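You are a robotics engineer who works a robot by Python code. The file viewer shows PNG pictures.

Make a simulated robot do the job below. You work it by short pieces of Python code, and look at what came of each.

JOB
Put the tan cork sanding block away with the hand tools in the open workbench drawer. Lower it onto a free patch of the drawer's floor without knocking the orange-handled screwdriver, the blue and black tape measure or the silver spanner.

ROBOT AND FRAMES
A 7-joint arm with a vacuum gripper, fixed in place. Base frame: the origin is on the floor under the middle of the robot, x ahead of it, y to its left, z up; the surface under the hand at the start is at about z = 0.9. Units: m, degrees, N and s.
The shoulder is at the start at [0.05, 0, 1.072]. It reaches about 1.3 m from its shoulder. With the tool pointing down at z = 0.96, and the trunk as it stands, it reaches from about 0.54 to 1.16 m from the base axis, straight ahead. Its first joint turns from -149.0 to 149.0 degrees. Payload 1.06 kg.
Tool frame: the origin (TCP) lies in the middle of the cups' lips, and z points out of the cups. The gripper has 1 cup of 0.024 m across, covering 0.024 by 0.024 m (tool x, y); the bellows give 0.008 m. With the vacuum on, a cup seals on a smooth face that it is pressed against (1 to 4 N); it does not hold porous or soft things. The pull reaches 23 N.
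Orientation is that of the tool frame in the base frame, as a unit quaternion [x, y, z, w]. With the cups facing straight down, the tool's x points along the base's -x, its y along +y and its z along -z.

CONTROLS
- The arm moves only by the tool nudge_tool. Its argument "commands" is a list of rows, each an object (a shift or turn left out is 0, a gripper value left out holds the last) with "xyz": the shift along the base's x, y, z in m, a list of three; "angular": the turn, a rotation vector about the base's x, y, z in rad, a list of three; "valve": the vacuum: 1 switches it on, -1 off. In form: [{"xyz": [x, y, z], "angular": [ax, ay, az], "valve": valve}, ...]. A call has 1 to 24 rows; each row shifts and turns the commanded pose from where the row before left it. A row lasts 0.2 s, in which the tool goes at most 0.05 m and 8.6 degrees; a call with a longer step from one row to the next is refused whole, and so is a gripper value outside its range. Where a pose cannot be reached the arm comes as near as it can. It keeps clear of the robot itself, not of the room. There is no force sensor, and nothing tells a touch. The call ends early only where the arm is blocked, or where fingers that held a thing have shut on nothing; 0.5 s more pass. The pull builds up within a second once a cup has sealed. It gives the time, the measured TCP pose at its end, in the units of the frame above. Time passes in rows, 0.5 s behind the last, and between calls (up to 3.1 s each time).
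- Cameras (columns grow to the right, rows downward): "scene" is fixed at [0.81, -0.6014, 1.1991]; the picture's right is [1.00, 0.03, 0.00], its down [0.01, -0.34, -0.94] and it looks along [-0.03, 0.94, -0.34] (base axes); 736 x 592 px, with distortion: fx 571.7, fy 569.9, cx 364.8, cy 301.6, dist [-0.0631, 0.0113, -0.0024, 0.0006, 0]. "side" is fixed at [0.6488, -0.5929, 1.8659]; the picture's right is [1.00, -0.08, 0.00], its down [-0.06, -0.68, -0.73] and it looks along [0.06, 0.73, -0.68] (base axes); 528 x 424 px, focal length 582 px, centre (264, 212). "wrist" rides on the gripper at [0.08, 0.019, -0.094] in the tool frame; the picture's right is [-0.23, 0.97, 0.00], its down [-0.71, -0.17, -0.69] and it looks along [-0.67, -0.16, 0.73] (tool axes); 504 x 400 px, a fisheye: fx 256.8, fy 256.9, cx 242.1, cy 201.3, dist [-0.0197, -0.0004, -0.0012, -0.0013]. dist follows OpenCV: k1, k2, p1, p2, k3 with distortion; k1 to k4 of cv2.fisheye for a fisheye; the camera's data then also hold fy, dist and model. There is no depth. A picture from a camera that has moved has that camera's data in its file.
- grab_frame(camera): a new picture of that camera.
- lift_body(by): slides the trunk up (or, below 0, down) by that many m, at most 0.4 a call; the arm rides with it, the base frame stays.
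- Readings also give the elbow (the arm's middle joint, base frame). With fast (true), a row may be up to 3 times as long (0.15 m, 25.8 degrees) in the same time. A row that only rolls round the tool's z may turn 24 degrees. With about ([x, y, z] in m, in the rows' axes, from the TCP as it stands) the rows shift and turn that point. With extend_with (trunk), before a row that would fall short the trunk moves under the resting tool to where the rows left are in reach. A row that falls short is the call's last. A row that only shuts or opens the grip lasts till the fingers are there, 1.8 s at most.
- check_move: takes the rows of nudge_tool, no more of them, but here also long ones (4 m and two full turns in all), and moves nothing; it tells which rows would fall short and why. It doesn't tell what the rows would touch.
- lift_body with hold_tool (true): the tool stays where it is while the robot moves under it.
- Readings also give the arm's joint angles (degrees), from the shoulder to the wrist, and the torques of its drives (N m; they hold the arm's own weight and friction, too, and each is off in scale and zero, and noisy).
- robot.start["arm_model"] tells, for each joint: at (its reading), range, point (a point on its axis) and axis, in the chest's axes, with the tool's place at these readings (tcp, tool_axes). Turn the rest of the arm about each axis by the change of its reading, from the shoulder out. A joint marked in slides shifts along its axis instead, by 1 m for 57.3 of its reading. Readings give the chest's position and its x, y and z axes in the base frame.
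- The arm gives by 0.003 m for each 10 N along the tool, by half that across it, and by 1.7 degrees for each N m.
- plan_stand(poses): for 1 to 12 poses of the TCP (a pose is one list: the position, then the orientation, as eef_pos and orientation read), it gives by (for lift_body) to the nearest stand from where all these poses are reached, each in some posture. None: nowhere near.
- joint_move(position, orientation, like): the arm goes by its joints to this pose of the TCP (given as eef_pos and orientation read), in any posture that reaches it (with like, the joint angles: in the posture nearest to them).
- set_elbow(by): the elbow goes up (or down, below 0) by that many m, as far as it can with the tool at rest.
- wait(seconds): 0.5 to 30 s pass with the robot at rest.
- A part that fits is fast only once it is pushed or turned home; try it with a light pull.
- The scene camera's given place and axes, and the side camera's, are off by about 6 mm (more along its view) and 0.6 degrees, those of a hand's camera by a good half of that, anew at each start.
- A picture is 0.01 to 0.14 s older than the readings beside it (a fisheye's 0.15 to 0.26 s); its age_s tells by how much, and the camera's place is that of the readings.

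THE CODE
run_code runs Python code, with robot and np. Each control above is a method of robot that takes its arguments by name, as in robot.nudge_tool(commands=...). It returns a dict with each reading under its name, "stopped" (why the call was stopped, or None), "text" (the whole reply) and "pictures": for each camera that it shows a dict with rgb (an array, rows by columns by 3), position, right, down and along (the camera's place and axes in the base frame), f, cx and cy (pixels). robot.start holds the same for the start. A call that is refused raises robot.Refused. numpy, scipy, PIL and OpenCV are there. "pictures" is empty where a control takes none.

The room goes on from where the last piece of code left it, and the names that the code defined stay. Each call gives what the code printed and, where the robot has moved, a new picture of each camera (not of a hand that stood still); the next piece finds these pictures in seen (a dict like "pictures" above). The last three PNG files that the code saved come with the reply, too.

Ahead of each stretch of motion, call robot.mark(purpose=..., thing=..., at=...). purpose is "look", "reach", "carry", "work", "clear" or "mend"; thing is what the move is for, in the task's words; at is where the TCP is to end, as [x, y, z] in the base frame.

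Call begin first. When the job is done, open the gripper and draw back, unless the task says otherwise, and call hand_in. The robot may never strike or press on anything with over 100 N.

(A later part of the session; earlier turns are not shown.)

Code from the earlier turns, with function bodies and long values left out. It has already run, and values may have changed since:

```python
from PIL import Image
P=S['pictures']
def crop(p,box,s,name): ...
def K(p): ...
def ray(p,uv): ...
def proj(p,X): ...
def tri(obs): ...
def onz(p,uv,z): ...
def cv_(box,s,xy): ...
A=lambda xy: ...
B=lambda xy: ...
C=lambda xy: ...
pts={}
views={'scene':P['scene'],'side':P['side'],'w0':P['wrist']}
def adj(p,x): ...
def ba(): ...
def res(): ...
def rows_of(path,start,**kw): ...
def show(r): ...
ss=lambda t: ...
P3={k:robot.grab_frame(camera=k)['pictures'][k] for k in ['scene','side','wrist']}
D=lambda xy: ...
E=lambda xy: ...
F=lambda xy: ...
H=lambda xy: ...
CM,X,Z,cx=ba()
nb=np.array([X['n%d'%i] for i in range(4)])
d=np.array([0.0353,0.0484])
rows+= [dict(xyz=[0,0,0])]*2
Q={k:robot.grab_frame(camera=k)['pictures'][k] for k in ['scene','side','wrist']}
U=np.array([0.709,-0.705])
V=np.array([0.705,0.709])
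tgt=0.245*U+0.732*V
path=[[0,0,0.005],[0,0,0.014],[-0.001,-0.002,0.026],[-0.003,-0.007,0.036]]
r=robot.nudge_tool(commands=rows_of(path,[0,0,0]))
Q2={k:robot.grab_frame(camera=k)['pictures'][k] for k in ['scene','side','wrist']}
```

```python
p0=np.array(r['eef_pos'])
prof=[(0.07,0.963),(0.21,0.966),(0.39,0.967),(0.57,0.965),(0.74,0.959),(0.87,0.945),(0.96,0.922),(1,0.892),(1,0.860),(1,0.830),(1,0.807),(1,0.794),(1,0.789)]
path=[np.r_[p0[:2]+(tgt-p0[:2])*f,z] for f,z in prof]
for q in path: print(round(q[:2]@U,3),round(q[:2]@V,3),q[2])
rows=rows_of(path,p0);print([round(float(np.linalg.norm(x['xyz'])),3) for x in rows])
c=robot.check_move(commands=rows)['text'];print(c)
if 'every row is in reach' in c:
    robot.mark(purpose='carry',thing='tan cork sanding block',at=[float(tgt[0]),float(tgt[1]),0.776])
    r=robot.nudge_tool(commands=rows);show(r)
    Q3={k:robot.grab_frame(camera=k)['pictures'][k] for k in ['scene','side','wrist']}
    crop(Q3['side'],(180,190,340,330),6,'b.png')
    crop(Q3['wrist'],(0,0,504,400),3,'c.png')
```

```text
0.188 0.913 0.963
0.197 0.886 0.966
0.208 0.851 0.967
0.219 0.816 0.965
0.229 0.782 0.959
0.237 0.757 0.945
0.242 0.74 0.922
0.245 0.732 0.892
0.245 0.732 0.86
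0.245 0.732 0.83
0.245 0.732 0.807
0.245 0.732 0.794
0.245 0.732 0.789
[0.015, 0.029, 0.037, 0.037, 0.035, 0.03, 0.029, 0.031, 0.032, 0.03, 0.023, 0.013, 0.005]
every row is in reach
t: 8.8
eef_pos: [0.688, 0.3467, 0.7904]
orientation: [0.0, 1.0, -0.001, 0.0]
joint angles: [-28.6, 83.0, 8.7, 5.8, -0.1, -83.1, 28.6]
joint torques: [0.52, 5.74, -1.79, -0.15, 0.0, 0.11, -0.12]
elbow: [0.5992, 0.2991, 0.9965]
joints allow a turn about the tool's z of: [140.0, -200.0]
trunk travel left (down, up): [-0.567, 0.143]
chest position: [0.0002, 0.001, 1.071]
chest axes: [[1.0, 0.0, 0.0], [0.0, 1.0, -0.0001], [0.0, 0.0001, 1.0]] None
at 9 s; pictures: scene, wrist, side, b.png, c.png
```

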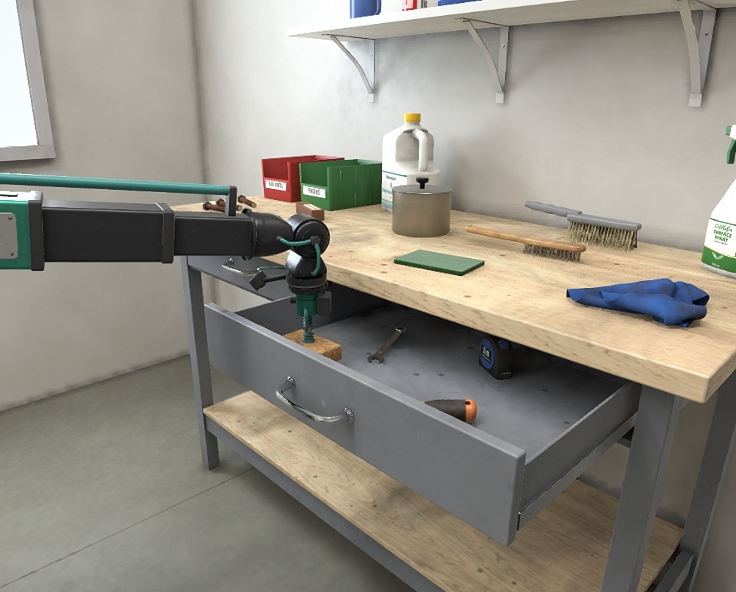

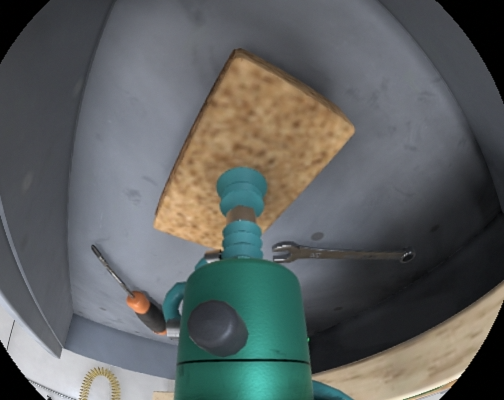

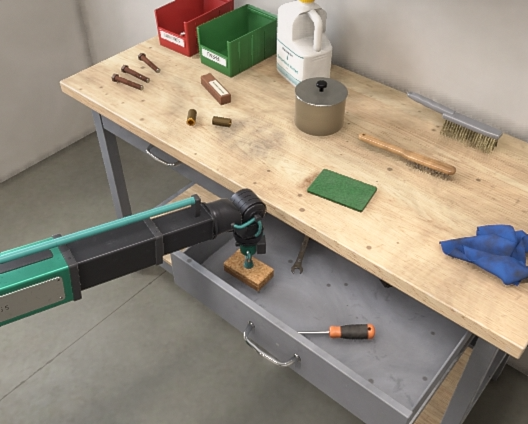

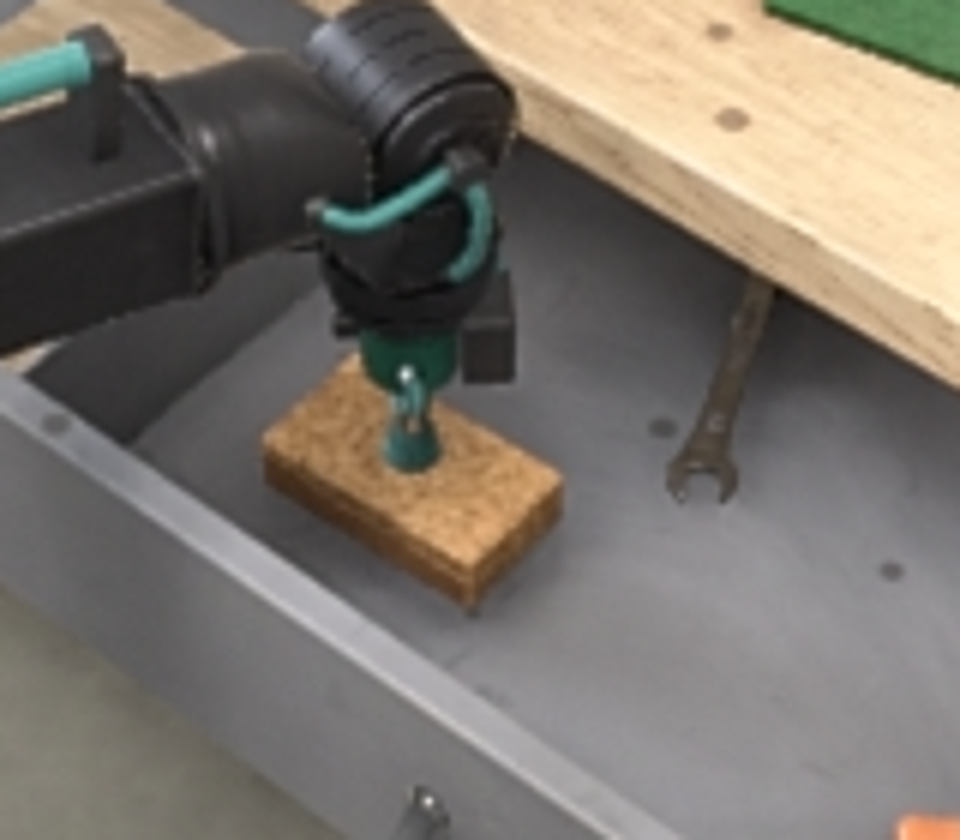

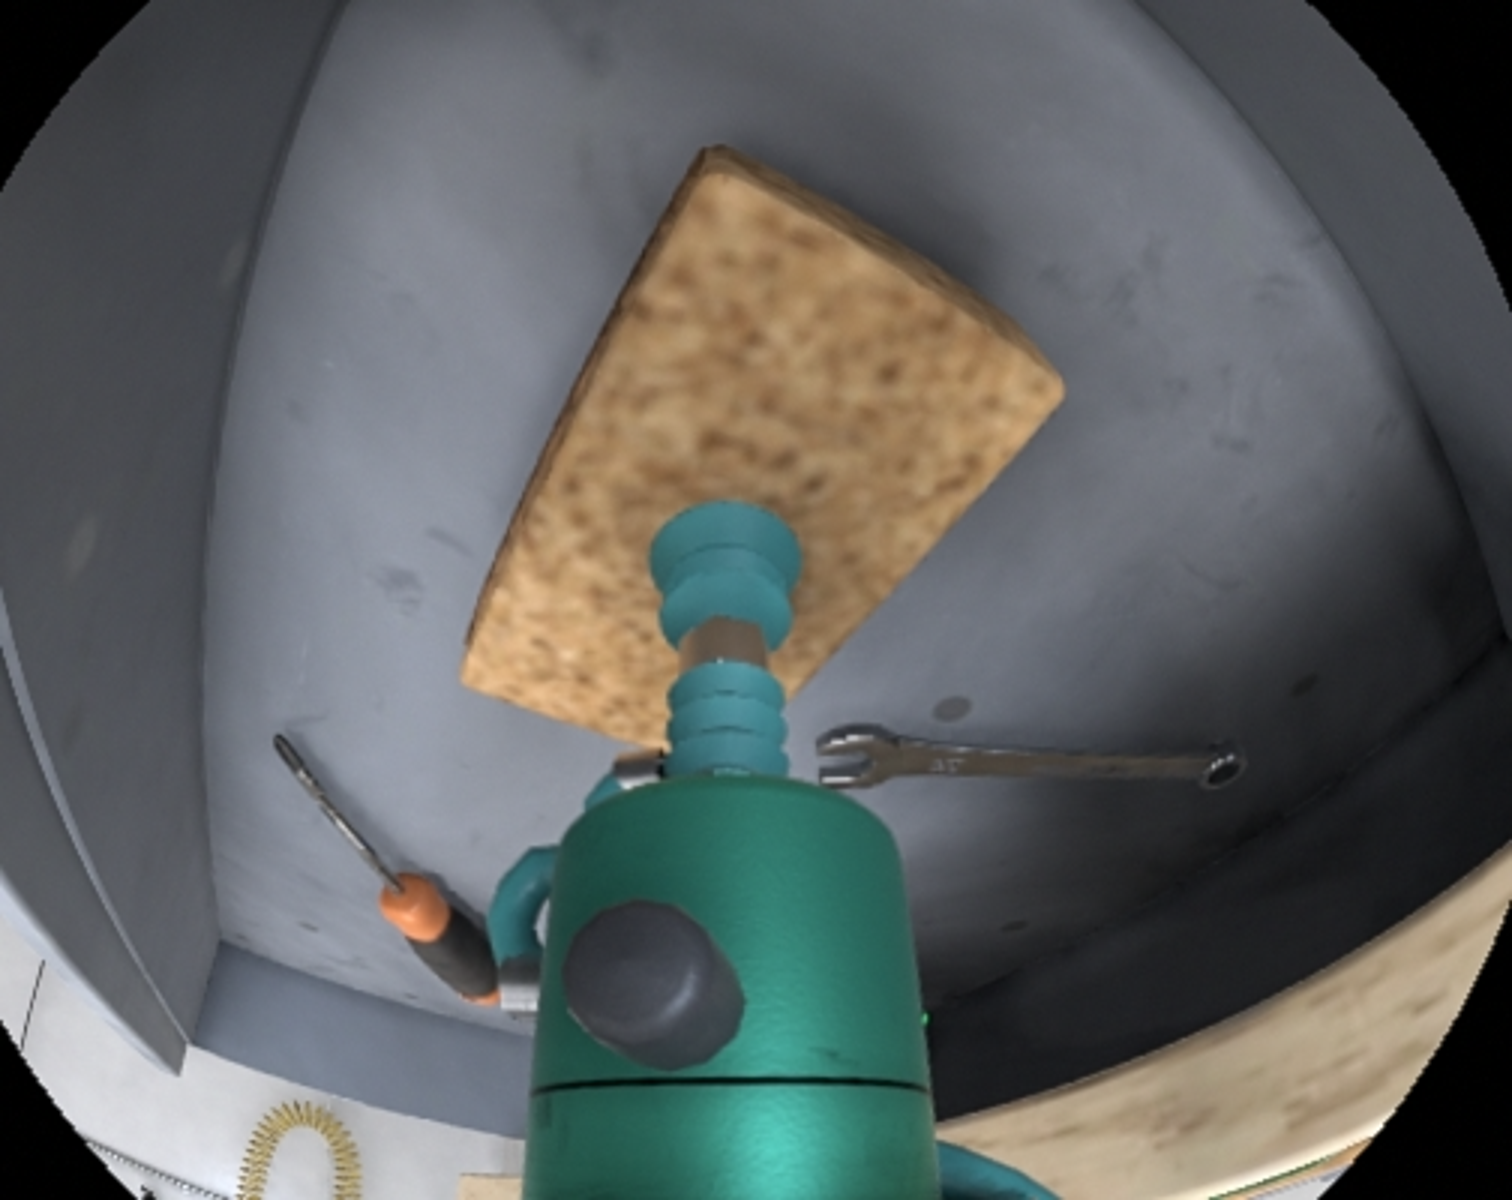

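```python
crop(Q3['scene'],(270,310,360,375),10,'a.png')
print(Q['wrist']['position'],Q2['wrist']['position'],Q3['wrist']['position'])
W3=adj(Q3['wrist'],cx[12:18])
I=lambda xy:cv_((0,0),3,xy);J=lambda xy:cv_((180,190),6,xy)
print(proj(W3,X['f5']),I((952,709)),proj(W3,X['rim2']),I((178,1076)))
for s_,w_ in [((262,438),(712,172)),((470,572),(461,684))]:
    print(tri([(CM['side'],J(s_)),(W3,I(w_))]))
print(tri([(CM['w1'],E((44,328))),(W3,I((952,709)))]),X['f5'])
print(tri([(CM['scene'],A((586,199))),(W3,I((1304,685)))]))
```

```text
[0.705  0.556  1.0223] [0.703  0.5466 1.0531] [0.6089 0.3668 0.8849]
[315.2572 233.5119] (316.8333333333333, 235.83333333333334) [ 50.976  355.8253] (58.833333333333336, 358.1666666666667)
(array([0.626 , 0.3602, 0.7871]), [0.001, 0.001])
(array([0.7068, 0.2846, 0.7871]), [0.0022, 0.0022])
(array([0.7926, 0.391 , 0.7484]), [0.0004, 0.0004]) [0.794  0.3899 0.7448]
(array([0.8281, 0.5316, 0.7449]), [0.0008, 0.0008])
at 9 s; pictures: a.png
```

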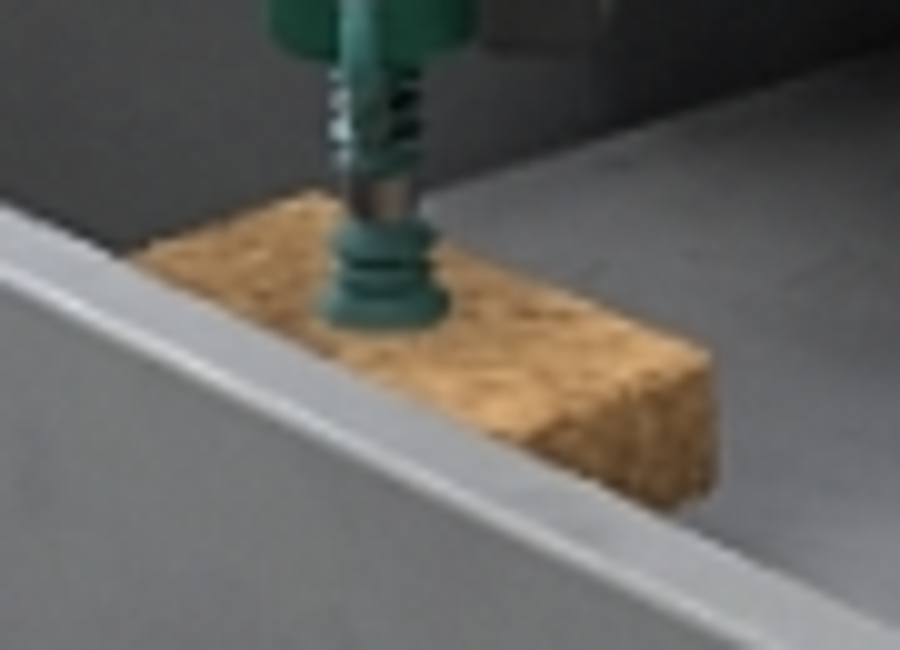

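```python
t_=tri([(CM['scene'],cv_((270,310),10,(713,355))),(CM['side'],J((565,478)))]);print(t_,t_[0][2]-(Z['top']-Z['tab'])-Z['flo'])
robot.mark(purpose='carry',thing='tan cork sanding block',at=[0.689,0.3465,0.775])
r=robot.nudge_tool(commands=[dict(xyz=[0,0,-z]) for z in (0.006,0.005,0.003,0.002)]);show(r)
Q4={k:robot.grab_frame(camera=k)['pictures'][k] for k in ['scene','side','wrist']}
print(Q4['wrist']['position'])
crop(Q4['scene'],(270,310,360,375),10,'a.png')
crop(Q4['side'],(180,190,340,330),6,'b.png')
```

```text
(array([0.7469, 0.3275, 0.7883]), [0.0001, 0.0001]) 0.016555579551600363
t: 9.8
eef_pos: [0.6881, 0.3475, 0.7751]
orientation: [0.0, 1.0, -0.001, 0.0]
joint angles: [-28.5, 81.9, 8.7, 5.9, -0.1, -81.9, 28.6]
joint torques: [-0.81, -1.29, -1.89, -0.8, 0.01, 0.04, 0.01]
elbow: [0.602, 0.2968, 0.9822]
joints allow a turn about the tool's z of: [140.0, -200.0]
trunk travel left (down, up): [-0.567, 0.143]
chest position: [-0.0003, 0.0007, 1.0712]
chest axes: [[1.0, 0.0, 0.0005], [0.0, 1.0, 0.0002], [-0.0005, -0.0002, 1.0]] None
[0.6084 0.3666 0.8693]
at 10 s; pictures: scene, wrist, side, a.png, b.png
```

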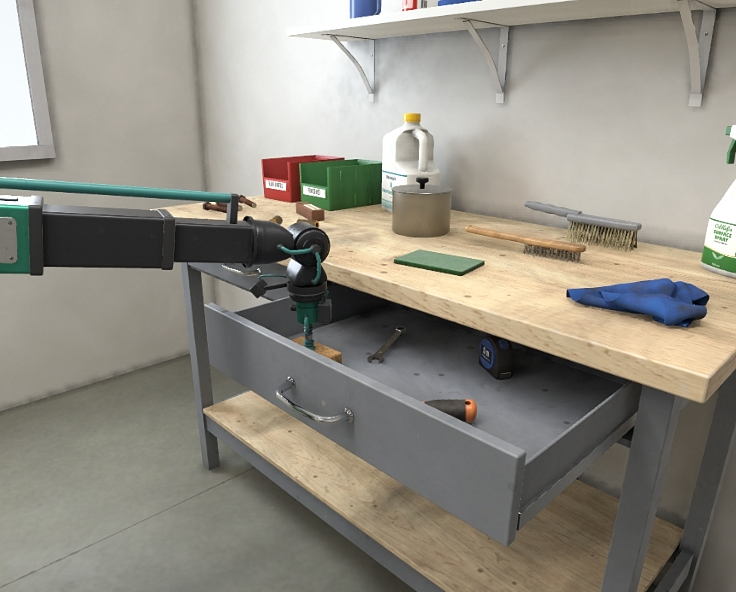

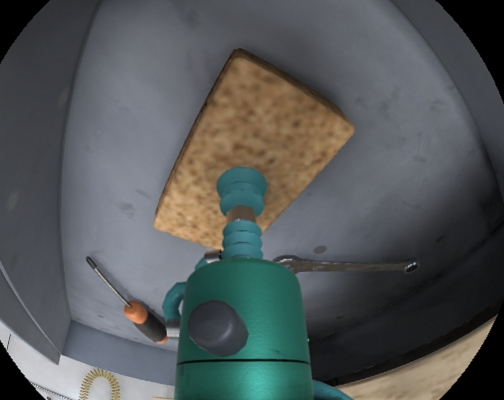

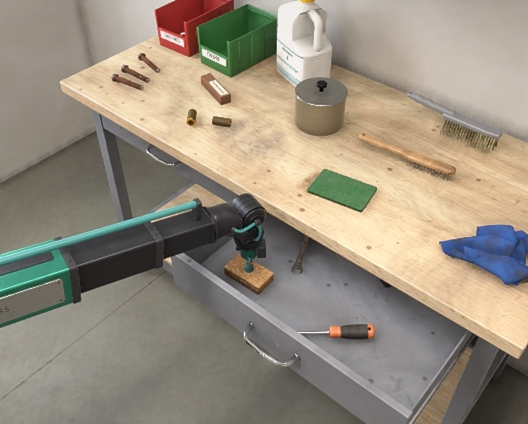

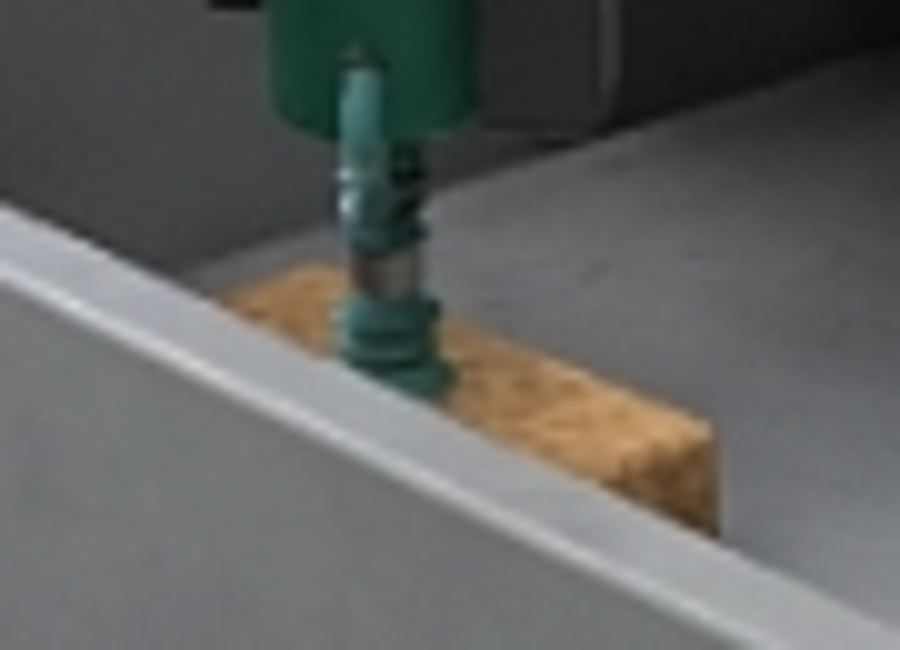

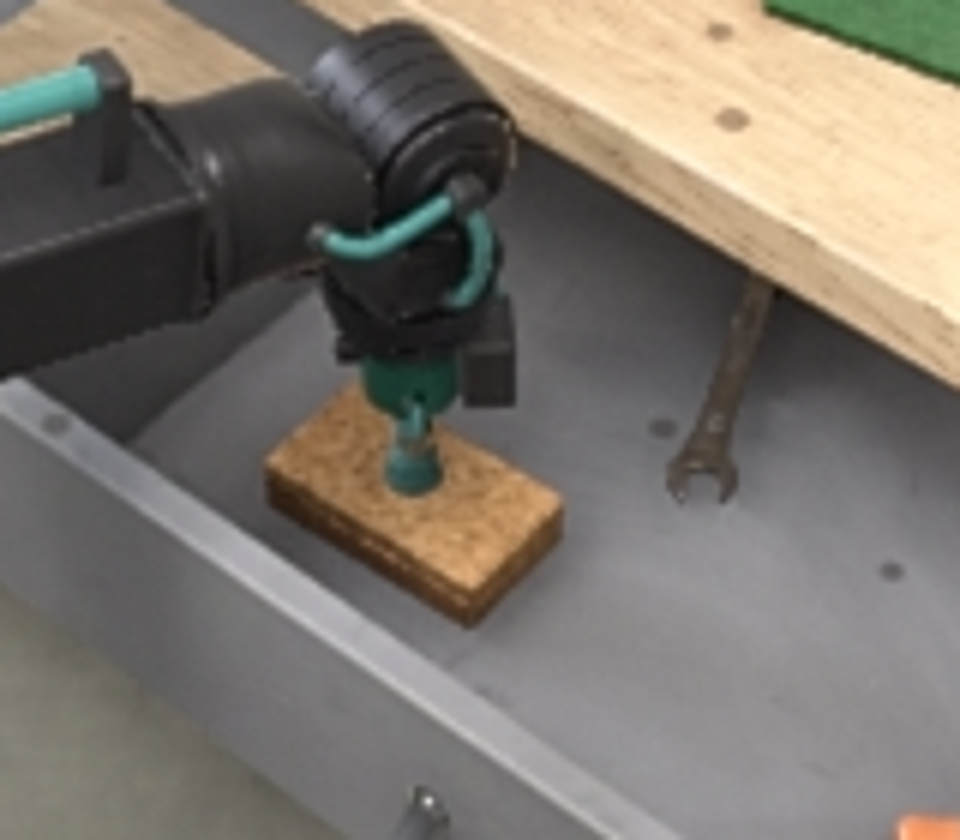

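```python
robot.mark(purpose='clear',thing='tan cork sanding block',at=[0.688,0.347,1.0])
rows=[dict(xyz=[0,0,0],valve=-1)]+[dict(xyz=[0,0,0])]*3+[dict(xyz=[0,0,z]) for z in (0.004,0.012,0.028,0.042,0.046,0.044,0.034,0.015)]
r=robot.nudge_tool(commands=rows);show(r)
Q5={k:robot.grab_frame(camera=k)['pictures'][k] for k in ['scene','side','wrist']}
crop(Q5['side'],(180,190,340,330),6,'b.png')
crop(Q5['scene'],(270,310,360,375),10,'a.png')
df=[np.clip(np.abs(Q5[k]['rgb'].astype(int)-P[k]['rgb'].astype(int))*3,0,255).astype(np.uint8) for k in ('scene','side')]
im=Image.new('RGB',(736+528,592));im.paste(Image.fromarray(df[0]),(0,0));im.paste(Image.fromarray(df[1]),(736,0));im.save('c.png')
```

```text
t: 13.1
eef_pos: [0.6852, 0.3461, 0.9998]
orientation: [0.0, 1.0, -0.001, 0.0]
joint angles: [-28.6, 99.5, 8.6, 6.0, -0.1, -99.5, 28.6]
joint torques: [0.43, 20.92, 5.65, 3.63, -0.11, 0.23, -0.15]
elbow: [0.6003, 0.3019, 1.1758]
joints allow a turn about the tool's z of: [140.0, -200.0]
trunk travel left (down, up): [-0.567, 0.143]
chest position: [0.0002, 0.001, 1.071]
chest axes: [[1.0, 0.0, 0.0], [0.0, 1.0, -0.0001], [0.0, 0.0001, 1.0]] None
at 13 s; pictures: scene, wrist, side, b.png, a.png, c.png
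```

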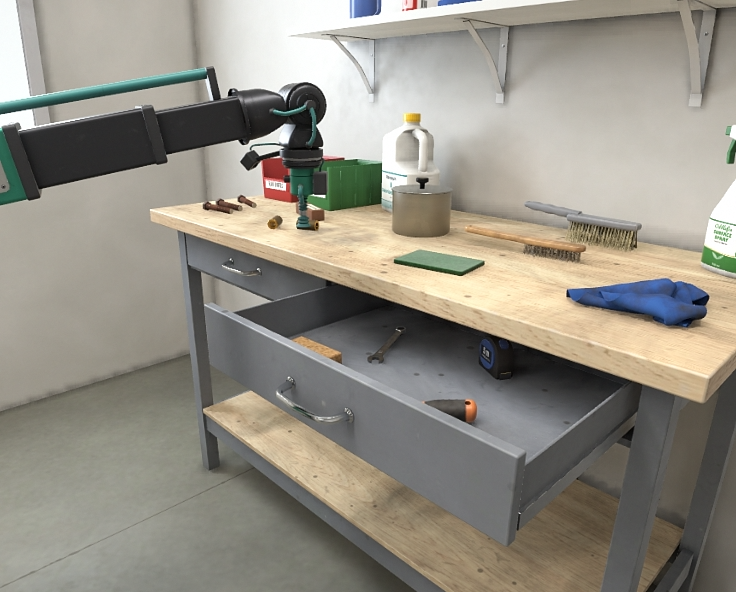

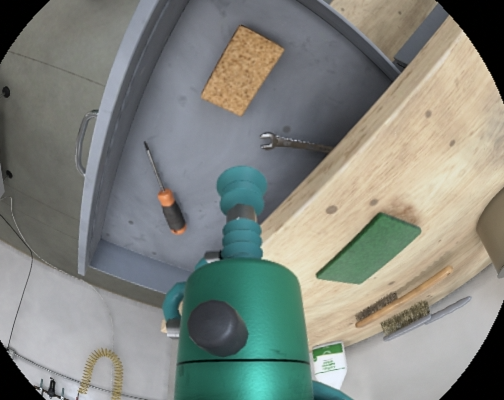

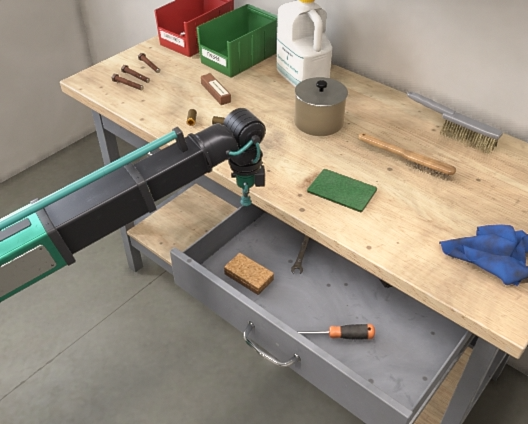

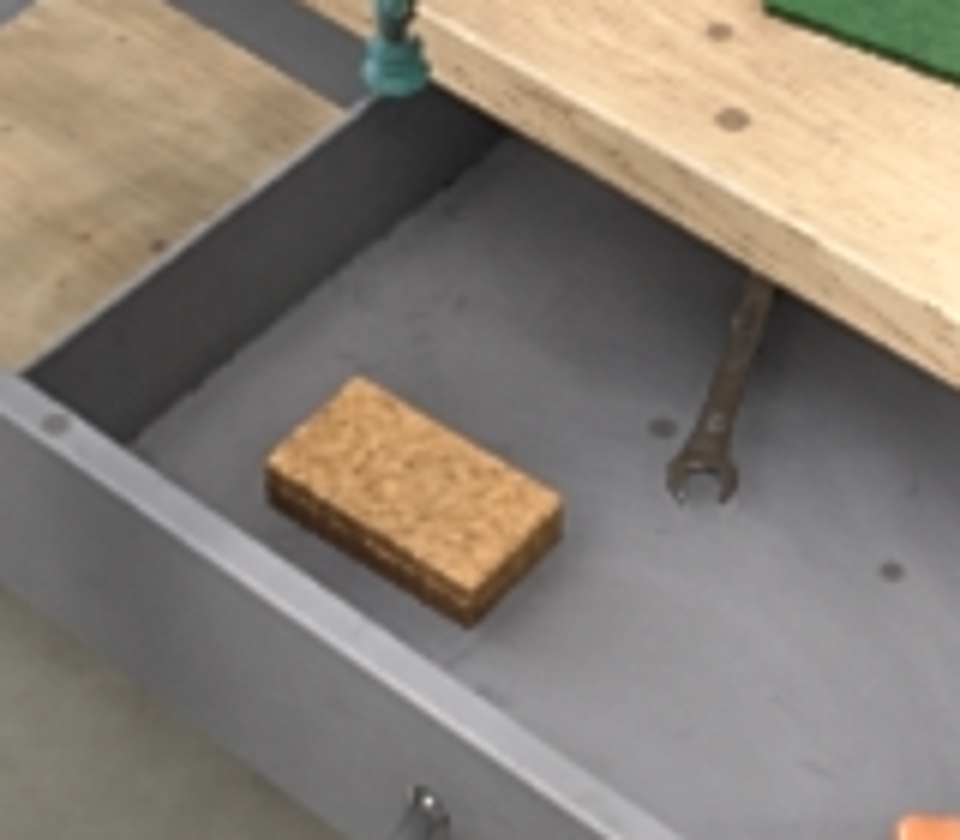

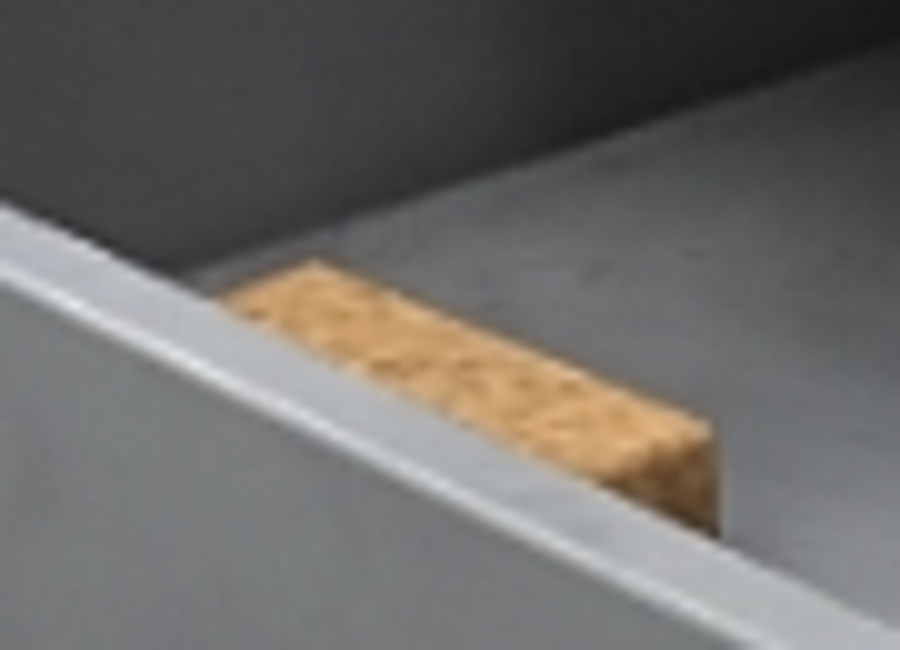

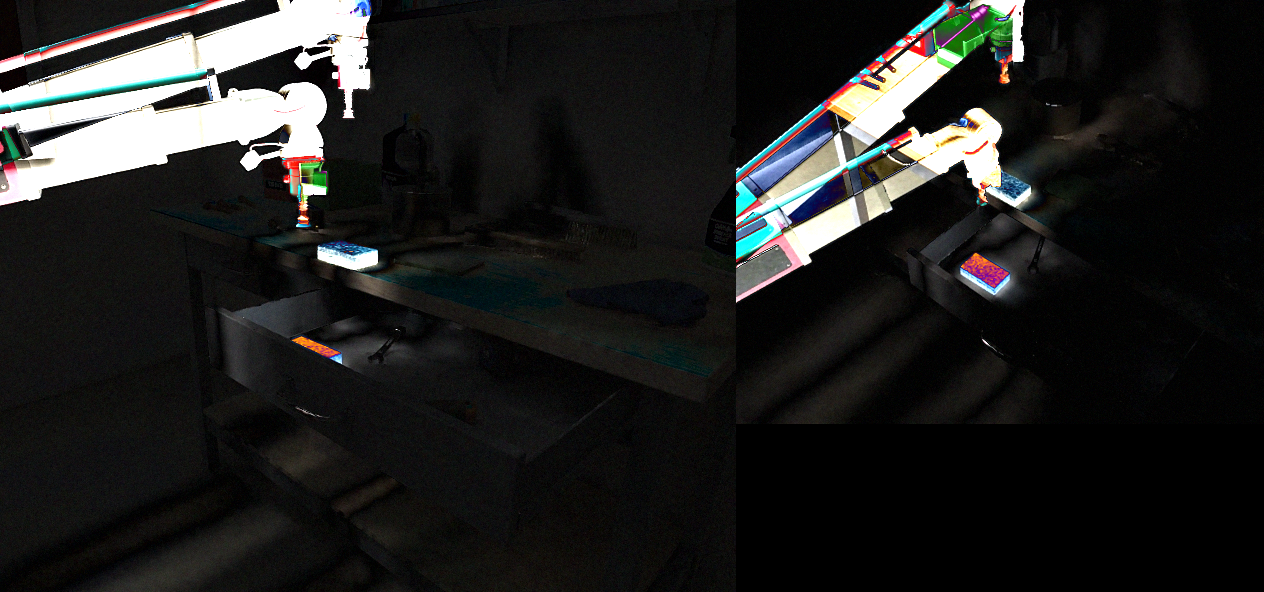

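Request:
hand_in()

```text
Handed in.
```

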